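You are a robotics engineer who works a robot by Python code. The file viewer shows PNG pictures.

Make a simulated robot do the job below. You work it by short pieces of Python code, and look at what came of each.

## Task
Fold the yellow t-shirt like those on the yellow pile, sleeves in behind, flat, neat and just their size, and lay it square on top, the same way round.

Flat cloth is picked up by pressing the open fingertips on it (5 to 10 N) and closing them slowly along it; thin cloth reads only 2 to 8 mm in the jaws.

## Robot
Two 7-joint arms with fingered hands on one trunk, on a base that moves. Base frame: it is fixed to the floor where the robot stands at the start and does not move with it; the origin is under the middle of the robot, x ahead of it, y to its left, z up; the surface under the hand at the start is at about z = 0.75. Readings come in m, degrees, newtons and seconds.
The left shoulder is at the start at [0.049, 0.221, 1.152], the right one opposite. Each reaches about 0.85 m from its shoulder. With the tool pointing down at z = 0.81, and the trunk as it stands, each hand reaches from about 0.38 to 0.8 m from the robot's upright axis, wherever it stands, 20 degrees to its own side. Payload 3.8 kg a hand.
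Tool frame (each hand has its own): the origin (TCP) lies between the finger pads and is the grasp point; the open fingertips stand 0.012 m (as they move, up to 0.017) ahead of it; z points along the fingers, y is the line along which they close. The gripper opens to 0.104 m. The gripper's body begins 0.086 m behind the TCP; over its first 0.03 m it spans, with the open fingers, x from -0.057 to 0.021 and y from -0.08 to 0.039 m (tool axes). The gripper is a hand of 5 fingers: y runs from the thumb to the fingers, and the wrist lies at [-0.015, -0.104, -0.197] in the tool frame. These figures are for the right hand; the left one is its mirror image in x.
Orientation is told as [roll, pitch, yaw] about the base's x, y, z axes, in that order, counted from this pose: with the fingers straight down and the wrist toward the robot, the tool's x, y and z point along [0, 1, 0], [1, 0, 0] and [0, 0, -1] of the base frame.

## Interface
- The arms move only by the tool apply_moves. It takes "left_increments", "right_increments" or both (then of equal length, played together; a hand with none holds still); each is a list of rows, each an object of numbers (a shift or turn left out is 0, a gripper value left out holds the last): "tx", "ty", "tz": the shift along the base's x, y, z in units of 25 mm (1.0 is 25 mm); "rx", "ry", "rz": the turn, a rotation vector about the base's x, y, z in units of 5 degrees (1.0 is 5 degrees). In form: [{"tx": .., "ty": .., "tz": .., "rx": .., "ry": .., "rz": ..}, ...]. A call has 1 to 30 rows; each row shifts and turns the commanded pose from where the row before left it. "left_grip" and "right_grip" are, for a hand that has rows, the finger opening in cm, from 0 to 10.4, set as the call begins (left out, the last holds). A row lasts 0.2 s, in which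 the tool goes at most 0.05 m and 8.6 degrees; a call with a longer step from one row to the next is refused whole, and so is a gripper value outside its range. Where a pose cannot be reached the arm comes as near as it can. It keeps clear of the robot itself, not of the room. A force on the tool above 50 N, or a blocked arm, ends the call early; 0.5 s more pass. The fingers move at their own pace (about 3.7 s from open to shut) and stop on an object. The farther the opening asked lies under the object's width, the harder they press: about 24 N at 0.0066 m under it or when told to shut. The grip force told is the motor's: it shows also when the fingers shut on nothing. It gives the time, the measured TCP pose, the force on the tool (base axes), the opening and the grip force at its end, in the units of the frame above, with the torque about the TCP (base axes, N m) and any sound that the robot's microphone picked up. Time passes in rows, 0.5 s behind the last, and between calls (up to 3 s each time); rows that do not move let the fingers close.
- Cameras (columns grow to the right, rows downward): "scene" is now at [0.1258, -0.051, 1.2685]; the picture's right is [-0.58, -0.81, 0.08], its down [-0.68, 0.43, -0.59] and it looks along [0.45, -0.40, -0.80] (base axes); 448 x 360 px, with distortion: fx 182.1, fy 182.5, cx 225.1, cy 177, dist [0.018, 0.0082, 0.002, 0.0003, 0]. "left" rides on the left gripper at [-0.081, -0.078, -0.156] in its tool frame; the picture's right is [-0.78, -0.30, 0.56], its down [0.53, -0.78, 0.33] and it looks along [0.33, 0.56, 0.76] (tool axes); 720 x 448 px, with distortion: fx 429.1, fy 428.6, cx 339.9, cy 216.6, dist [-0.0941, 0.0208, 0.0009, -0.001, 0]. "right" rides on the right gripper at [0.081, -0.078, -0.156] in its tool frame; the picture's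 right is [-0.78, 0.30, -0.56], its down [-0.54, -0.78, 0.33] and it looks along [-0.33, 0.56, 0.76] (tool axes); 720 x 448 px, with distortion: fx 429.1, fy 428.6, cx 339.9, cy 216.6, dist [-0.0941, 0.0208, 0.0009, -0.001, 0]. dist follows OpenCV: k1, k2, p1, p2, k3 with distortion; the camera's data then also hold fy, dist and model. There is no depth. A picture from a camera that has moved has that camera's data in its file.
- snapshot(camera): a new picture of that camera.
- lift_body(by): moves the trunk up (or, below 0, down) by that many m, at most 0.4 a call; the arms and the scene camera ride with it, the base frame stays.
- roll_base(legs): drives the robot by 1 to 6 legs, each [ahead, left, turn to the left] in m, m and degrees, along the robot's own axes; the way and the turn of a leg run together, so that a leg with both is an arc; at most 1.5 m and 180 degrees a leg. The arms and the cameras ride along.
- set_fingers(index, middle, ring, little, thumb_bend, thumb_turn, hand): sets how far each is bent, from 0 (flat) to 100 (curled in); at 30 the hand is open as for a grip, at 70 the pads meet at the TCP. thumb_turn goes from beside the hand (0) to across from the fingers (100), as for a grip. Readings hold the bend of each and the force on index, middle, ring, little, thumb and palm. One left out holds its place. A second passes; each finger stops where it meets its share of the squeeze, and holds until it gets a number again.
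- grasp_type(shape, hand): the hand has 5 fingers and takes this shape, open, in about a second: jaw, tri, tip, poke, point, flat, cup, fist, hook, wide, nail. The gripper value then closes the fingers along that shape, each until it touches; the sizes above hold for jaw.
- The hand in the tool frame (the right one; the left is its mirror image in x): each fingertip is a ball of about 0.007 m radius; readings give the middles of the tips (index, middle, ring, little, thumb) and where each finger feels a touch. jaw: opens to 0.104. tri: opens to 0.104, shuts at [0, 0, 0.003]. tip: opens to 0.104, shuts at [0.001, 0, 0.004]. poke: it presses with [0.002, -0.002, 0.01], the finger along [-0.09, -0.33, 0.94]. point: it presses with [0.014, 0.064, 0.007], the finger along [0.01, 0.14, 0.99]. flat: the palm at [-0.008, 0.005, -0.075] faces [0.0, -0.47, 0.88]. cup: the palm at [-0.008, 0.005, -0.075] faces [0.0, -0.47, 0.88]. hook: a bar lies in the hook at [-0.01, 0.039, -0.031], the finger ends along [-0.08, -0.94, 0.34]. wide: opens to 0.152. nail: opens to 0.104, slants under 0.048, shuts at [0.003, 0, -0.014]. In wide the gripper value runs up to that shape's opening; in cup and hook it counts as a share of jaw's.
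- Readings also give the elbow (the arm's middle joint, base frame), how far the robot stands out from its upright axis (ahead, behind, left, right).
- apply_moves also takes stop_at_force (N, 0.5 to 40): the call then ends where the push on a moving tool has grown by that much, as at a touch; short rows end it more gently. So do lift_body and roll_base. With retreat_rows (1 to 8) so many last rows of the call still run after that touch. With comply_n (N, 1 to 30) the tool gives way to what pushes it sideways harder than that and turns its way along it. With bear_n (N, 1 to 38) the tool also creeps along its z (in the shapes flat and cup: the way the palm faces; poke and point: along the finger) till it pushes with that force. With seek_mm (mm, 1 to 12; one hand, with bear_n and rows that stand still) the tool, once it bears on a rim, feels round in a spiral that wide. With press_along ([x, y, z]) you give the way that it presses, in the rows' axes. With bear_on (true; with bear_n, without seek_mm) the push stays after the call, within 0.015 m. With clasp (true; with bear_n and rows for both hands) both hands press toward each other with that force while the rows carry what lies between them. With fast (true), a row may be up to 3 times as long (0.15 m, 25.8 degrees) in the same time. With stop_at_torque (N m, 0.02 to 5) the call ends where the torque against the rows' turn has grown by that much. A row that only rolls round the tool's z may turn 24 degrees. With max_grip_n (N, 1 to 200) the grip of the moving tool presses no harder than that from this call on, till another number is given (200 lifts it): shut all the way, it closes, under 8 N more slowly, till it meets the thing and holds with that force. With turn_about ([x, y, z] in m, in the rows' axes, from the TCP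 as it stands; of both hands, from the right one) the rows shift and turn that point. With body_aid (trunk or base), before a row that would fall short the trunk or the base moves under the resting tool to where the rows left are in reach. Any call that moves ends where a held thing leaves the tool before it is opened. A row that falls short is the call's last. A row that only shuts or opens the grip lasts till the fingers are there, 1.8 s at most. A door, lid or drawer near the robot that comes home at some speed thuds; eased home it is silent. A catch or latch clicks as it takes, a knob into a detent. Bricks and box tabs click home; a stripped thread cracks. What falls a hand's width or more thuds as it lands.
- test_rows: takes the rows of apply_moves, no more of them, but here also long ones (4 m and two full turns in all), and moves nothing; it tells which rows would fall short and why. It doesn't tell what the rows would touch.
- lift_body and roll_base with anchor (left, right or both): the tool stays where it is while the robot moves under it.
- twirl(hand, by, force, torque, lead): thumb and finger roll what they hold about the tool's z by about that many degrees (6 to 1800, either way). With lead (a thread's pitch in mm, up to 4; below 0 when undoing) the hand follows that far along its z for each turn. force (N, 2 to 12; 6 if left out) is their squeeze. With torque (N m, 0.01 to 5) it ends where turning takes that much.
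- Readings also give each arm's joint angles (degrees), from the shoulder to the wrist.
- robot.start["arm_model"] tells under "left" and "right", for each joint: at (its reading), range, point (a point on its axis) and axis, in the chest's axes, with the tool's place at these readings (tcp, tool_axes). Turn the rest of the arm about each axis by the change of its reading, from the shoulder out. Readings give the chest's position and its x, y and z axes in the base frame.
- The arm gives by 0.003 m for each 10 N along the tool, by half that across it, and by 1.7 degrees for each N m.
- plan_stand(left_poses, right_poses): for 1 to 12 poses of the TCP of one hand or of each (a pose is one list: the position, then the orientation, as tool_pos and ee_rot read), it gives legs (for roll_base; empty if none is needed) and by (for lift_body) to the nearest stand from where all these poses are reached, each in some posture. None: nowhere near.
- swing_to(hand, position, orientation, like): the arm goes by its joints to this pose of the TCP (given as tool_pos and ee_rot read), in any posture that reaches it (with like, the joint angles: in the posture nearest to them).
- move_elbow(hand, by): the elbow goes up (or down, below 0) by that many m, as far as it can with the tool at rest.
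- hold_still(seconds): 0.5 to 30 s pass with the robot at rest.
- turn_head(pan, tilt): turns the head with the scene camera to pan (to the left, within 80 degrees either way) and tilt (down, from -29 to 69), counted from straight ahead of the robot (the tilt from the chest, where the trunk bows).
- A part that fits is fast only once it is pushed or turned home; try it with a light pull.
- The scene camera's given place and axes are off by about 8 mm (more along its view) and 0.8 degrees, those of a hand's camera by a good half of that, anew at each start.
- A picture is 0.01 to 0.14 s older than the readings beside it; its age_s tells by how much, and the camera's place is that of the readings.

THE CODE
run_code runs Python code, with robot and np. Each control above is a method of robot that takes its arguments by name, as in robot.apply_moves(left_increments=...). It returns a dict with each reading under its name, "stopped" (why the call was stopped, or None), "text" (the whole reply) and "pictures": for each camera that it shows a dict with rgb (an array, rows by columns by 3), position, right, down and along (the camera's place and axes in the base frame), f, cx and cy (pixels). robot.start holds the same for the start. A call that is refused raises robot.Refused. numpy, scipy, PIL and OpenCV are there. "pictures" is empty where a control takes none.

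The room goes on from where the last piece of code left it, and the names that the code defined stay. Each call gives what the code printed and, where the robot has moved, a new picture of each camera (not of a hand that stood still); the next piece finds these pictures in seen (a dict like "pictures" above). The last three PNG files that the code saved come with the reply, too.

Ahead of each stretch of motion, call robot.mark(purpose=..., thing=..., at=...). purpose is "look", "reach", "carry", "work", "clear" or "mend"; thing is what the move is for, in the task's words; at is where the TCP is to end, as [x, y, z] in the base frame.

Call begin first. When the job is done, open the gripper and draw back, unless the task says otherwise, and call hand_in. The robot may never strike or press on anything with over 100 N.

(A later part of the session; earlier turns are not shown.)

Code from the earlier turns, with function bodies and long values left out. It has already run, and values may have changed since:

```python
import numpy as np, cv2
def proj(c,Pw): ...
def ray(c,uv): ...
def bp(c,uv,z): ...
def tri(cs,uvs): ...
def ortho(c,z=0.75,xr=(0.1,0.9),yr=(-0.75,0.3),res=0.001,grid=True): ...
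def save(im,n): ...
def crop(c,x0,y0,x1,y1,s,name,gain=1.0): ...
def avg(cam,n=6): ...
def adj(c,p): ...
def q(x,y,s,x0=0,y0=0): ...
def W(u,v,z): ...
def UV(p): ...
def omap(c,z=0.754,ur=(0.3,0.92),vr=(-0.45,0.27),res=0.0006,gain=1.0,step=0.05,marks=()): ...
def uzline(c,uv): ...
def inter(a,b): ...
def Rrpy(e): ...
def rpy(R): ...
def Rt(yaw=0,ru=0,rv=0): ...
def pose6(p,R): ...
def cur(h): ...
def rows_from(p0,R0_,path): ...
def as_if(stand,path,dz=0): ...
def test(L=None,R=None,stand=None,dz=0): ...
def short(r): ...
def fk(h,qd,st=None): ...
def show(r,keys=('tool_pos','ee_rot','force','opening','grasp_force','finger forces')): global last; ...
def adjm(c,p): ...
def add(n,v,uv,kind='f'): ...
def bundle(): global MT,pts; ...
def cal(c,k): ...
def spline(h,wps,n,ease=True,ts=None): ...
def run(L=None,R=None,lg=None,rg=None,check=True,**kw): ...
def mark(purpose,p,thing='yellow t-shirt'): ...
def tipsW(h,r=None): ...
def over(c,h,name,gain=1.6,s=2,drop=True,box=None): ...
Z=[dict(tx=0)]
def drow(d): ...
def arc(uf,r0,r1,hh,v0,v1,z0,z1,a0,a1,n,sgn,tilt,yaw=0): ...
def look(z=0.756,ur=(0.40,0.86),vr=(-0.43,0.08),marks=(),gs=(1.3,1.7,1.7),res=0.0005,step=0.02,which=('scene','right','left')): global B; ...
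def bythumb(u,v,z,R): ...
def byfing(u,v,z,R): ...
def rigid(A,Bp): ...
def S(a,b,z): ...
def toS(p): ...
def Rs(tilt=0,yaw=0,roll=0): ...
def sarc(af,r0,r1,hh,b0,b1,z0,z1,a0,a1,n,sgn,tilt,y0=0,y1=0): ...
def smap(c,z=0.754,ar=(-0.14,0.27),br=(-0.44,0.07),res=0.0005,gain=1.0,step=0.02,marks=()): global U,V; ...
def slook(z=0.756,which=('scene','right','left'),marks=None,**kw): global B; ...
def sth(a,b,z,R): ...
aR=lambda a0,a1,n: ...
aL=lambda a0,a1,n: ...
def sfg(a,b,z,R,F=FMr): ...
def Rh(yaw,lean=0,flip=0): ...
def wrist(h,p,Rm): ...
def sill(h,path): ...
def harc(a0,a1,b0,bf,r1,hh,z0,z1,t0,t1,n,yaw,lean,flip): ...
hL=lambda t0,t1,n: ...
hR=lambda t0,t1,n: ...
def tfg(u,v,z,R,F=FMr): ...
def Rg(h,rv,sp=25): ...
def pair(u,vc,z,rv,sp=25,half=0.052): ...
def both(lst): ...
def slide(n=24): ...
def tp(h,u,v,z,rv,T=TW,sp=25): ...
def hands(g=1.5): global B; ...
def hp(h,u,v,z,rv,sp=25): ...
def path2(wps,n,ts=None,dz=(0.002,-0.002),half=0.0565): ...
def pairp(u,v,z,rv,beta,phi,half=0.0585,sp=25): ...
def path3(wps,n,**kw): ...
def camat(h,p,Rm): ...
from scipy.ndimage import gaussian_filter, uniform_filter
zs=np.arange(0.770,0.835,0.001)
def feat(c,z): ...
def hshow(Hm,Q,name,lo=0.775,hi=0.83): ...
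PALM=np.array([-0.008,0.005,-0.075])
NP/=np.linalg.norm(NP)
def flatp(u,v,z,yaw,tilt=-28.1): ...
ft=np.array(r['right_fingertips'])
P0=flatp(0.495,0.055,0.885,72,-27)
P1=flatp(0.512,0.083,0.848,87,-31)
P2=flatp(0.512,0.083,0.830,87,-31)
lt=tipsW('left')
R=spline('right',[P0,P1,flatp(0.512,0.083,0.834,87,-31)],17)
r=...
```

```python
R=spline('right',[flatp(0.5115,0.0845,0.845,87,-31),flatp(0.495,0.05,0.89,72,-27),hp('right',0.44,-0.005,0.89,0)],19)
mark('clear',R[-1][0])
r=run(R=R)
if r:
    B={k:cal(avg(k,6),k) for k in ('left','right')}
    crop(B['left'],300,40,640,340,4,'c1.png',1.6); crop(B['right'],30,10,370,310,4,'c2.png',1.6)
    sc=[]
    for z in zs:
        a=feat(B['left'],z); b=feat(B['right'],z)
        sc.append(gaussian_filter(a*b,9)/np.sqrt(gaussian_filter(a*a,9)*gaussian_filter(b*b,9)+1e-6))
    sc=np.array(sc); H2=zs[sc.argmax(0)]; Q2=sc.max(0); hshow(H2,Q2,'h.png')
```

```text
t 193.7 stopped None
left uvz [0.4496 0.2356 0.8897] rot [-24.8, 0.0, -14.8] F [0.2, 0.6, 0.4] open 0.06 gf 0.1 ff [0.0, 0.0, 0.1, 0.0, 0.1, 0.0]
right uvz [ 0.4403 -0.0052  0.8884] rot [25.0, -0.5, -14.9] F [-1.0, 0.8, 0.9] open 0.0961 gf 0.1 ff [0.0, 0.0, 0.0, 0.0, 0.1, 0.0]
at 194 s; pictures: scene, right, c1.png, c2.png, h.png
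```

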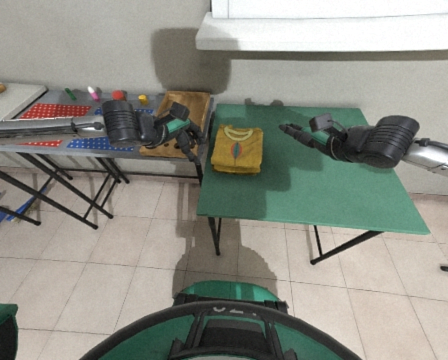

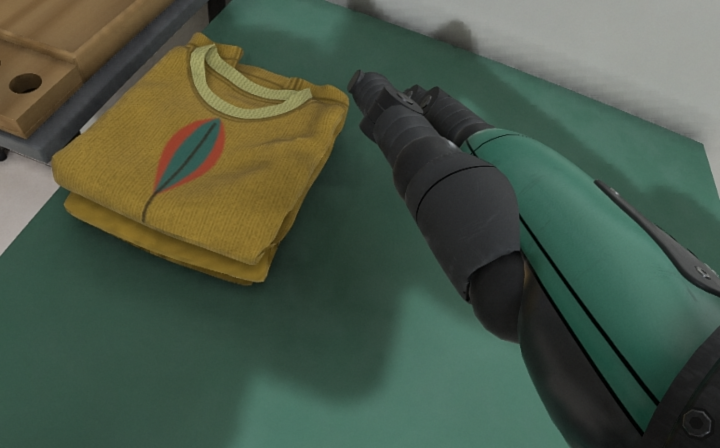

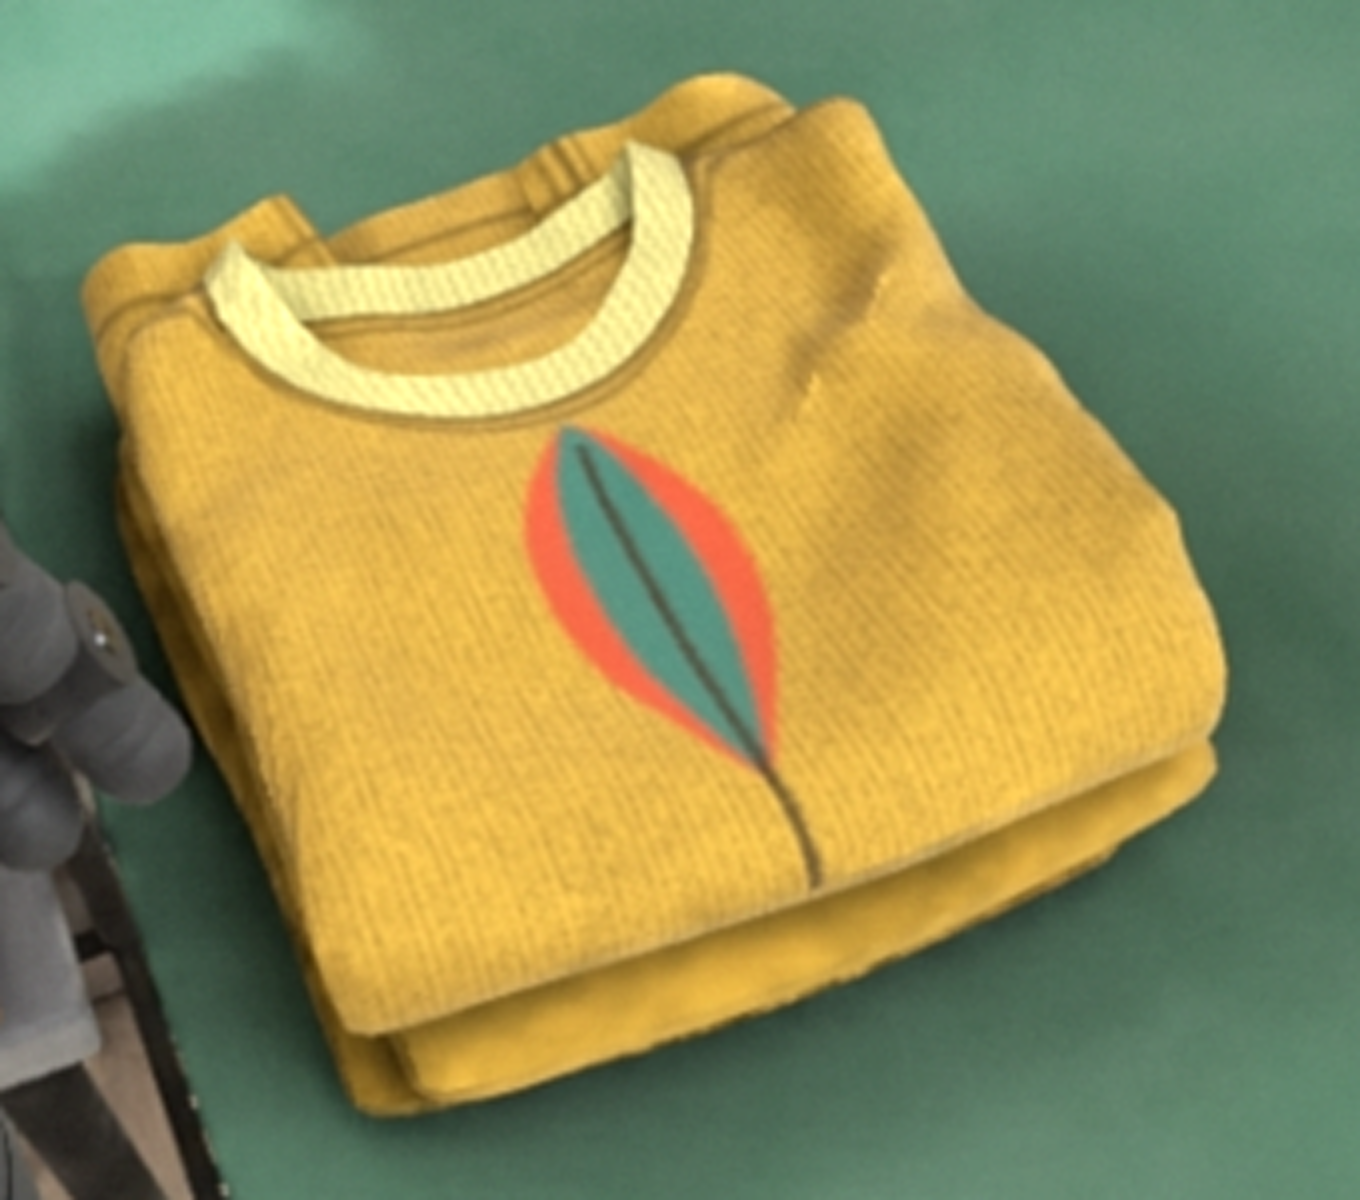

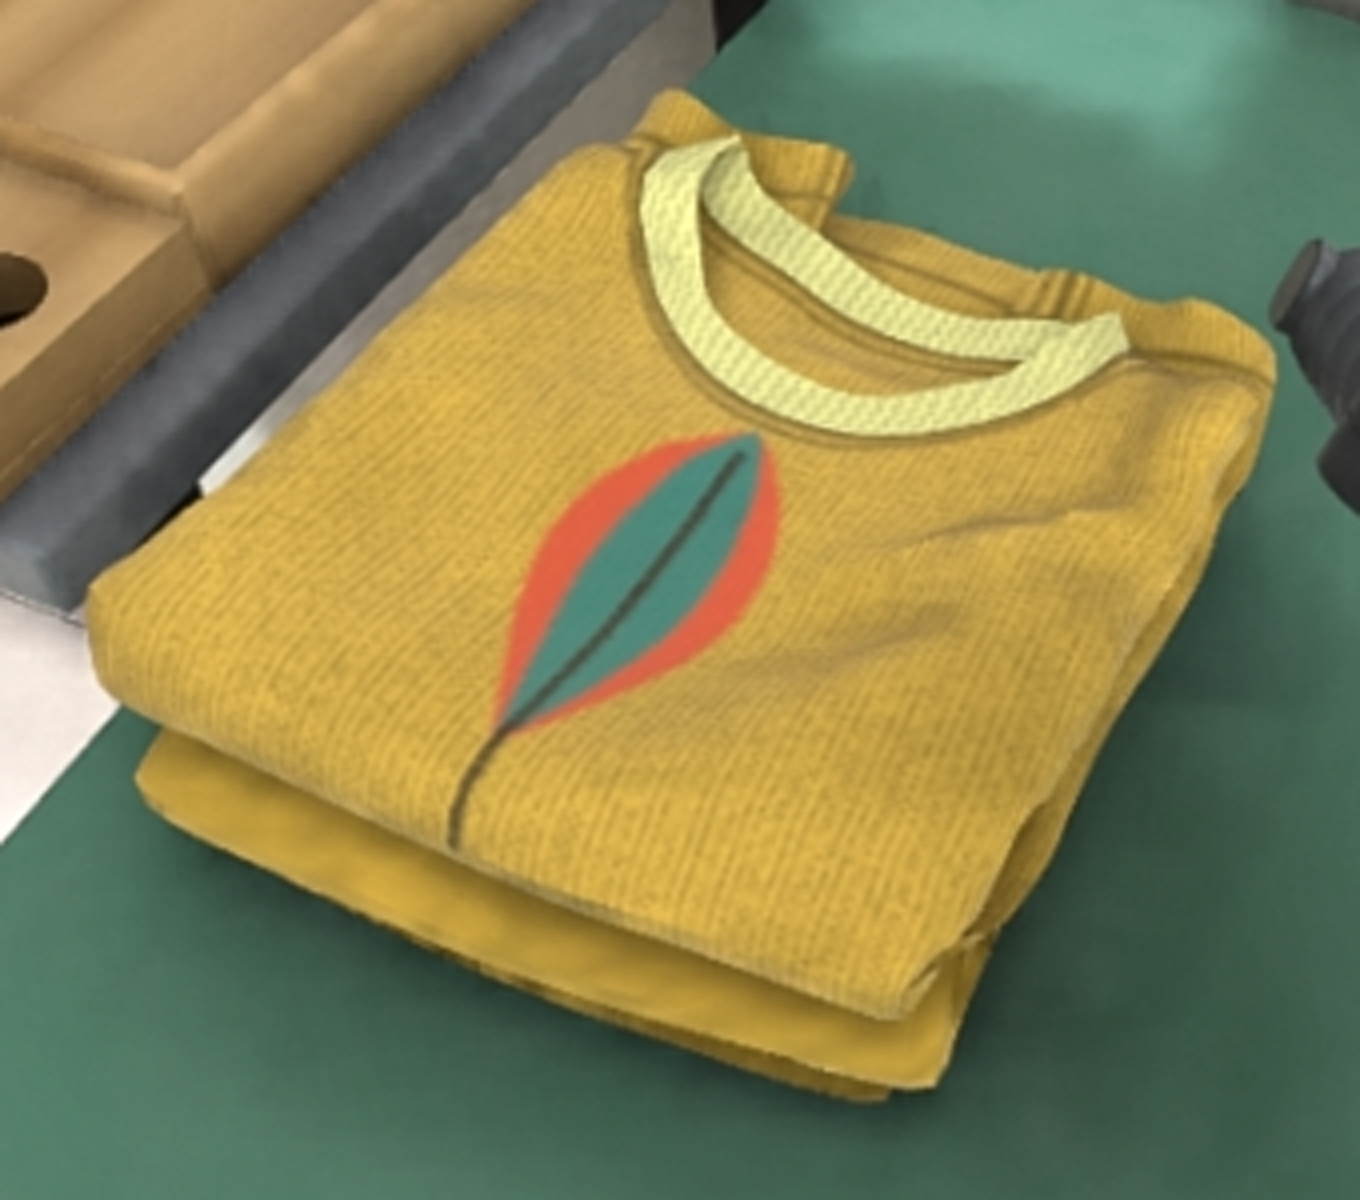

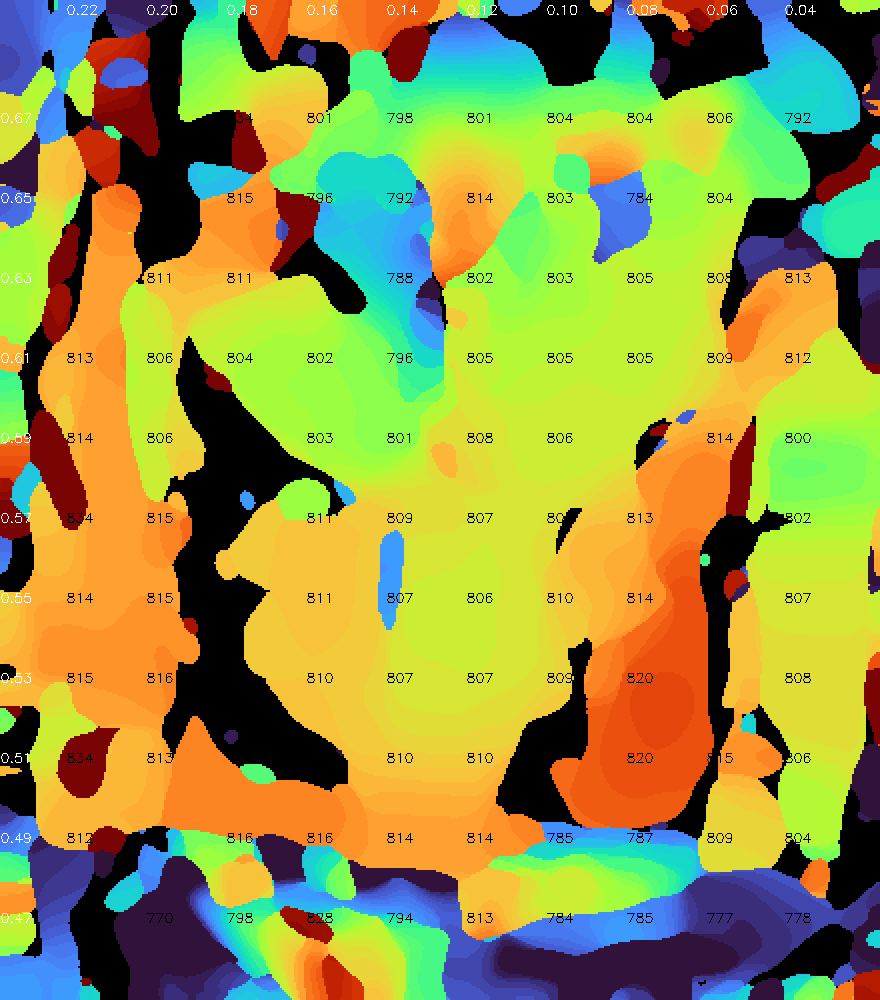

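```python
def qq(h,x,y):
    x0,y0=(300,40) if h=='left' else (30,10)
    return ((x+0.5)/4-0.5+x0,(y+0.5)/4-0.5+y0)
pts={'collar tip L':((235,243),(737,135)),'collar tip R':((630,140),(1118,313)),'leaf top':((570,427),(755,433)),'leaf base':((768,768),(503,733)),
     'hem L inner':((285,196),(850,152)),'fold corner L':((345,1028),(105,690)),'fold corner R':((1215,725),(900,1012)),'shoulder R':((855,103),(1262,395)),'shoulder L':((140,330),(590,148)),'hem corner L':((105,255),(672,90))}
for k,(a,b) in pts.items():
    try:
        out=tri([B['left'],B['right']],[qq('left',*a),qq('right',*b)])
    except Exception as e:
        out=tri(B['left'],qq('left',*a),B['right'],qq('right',*b))
    P=out[0] if isinstance(out,tuple) else out
    print(k,np.round(UV(P),4),out[1:] if isinstance(out,tuple) else '')
mk=[(0.470,0.041),(0.470,0.210),(0.645,0.041),(0.645,0.210),(0.667,0.08),(0.667,0.17)]
look(z=0.811,ur=(0.42,0.72),vr=(-0.02,0.28),res=0.0004,gs=(1.4,1.6,1.6),marks=mk)
```

```text
collar tip L [0.6547 0.1731 0.8129] ([0.0016534212396492323, 0.0016534212396490772],)
collar tip R [0.6542 0.0801 0.8018] ([0.0003010466823984449, 0.0003010466823985627],)
leaf top [0.5783 0.1303 0.8087] ([0.0006970394149563755, 0.0006970394149564323],)
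leaf base [0.4935 0.1341 0.8139] ([0.00032093410279635887, 0.00032093410279623576],)
hem L inner [0.6757 0.1555 0.8017] ([0.0013426632552537446, 0.0013426632552536054],)
fold corner L [0.485  0.2133 0.7933] ([0.00012417021451409648, 0.0001241702145144134],)
fold corner R [0.4784 0.0556 0.7985] ([0.00038549959813560005, 0.000385499598135562],)
shoulder R [0.6292 0.0409 0.8153] ([0.0006055219409301855, 0.0006055219409300274],)
shoulder L [0.6383 0.1997 0.8121] ([0.0002889351234121017, 0.00028893512341205053],)
hem corner L [0.6726 0.1993 0.8054] ([0.0010866907135397982, 0.0010866907135396312],)
at 194 s; pictures: m_scene.png, m_right.png, m_left.png
```

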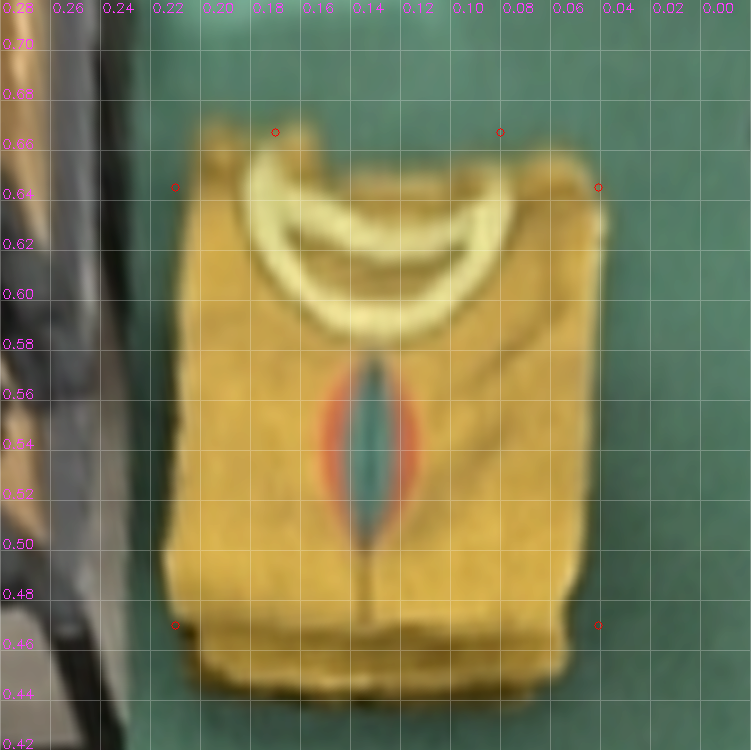

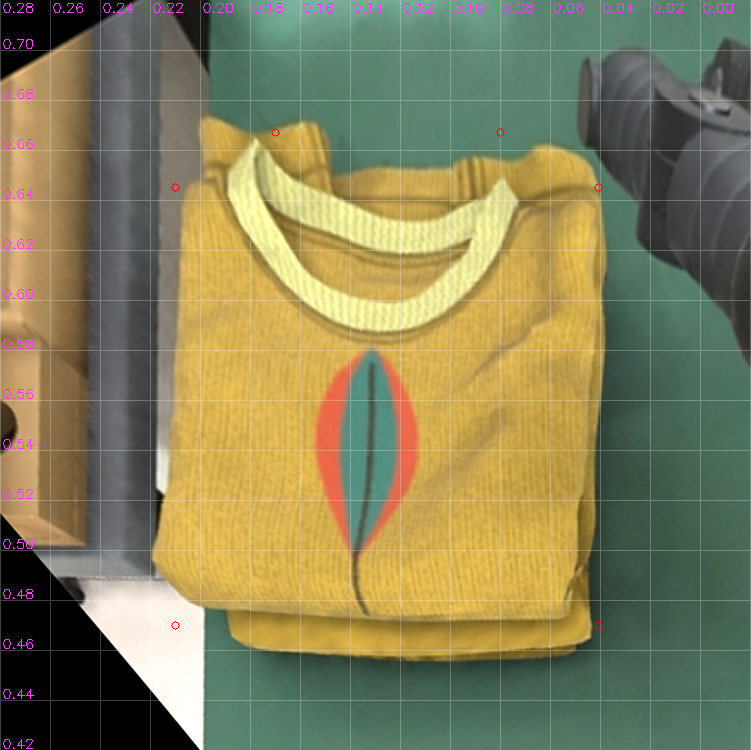

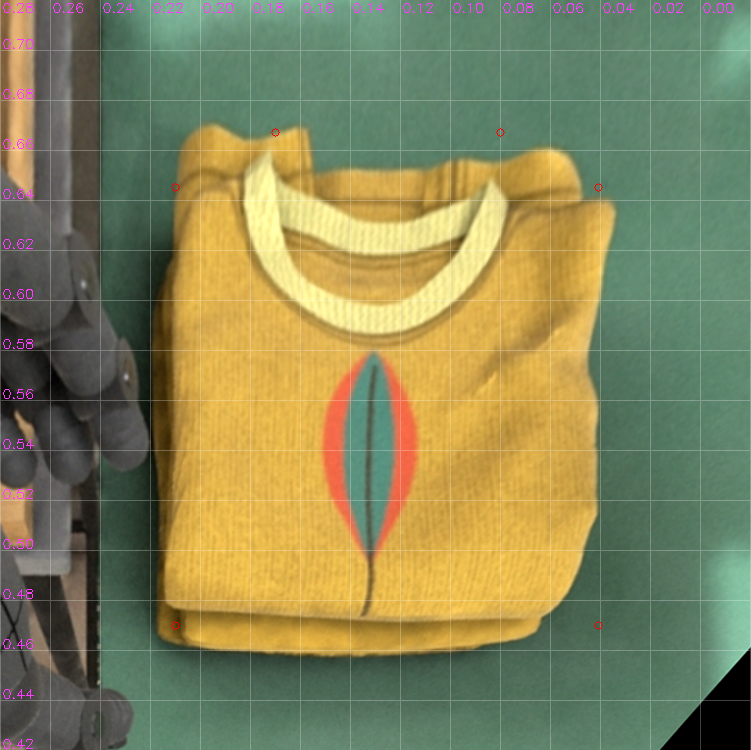

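```python
L=spline('left',[hp('left',0.385,0.275,0.94,0)],6); R=spline('right',[hp('right',0.375,-0.04,0.94,0)],6)
mark('clear',L[-1][0])
r=run(L,R,lg=9.0)
c=avg('scene',4); crop(c,90,60,400,260,4,'c1.png',1.2)
```

```text
t 195.4 stopped None
left uvz [0.3842 0.2748 0.9406] rot [-24.8, -0.1, -14.8] F [0.3, 0.7, 0.6] open 0.0908 gf 0.0 ff [0.0, 0.0, 0.0, 0.1, 0.0, 0.0]
right uvz [ 0.3749 -0.0394  0.939 ] rot [24.9, 0.2, -15.0] F [-1.1, 0.9, 0.9] open 0.0961 gf 0.1 ff [0.0, 0.0, 0.0, 0.0, 0.0, 0.0]
at 195 s; pictures: scene, right, left, c1.png
```

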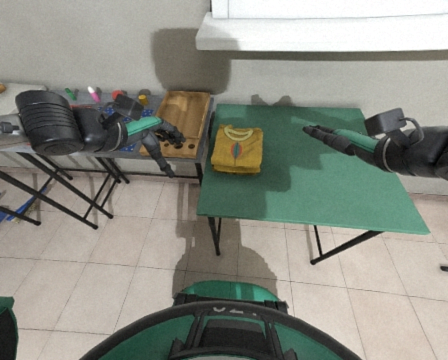

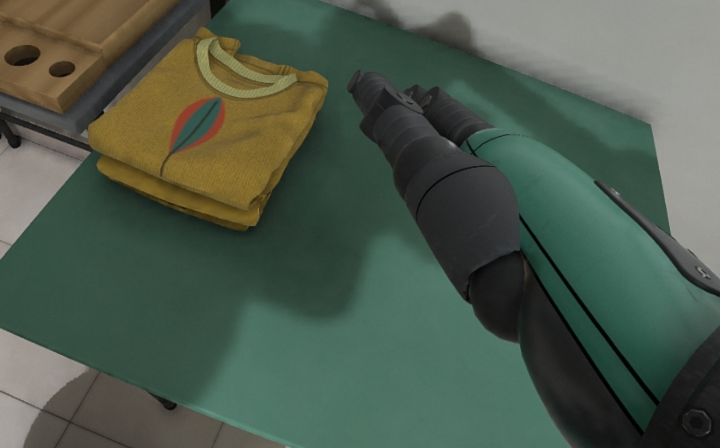

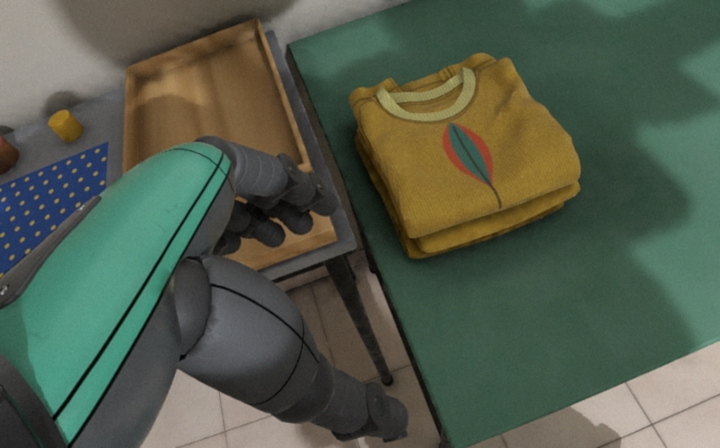

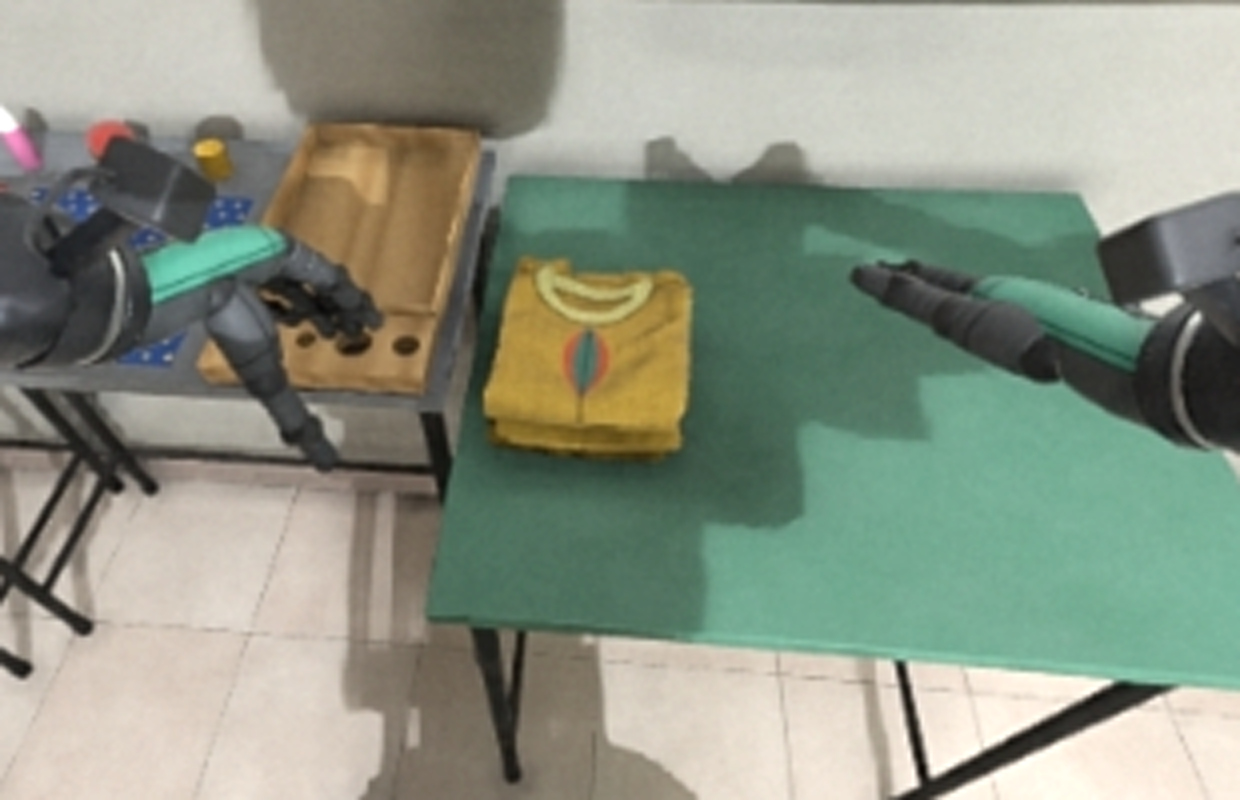

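Request:
hand_in()

```text
Handed in.
```

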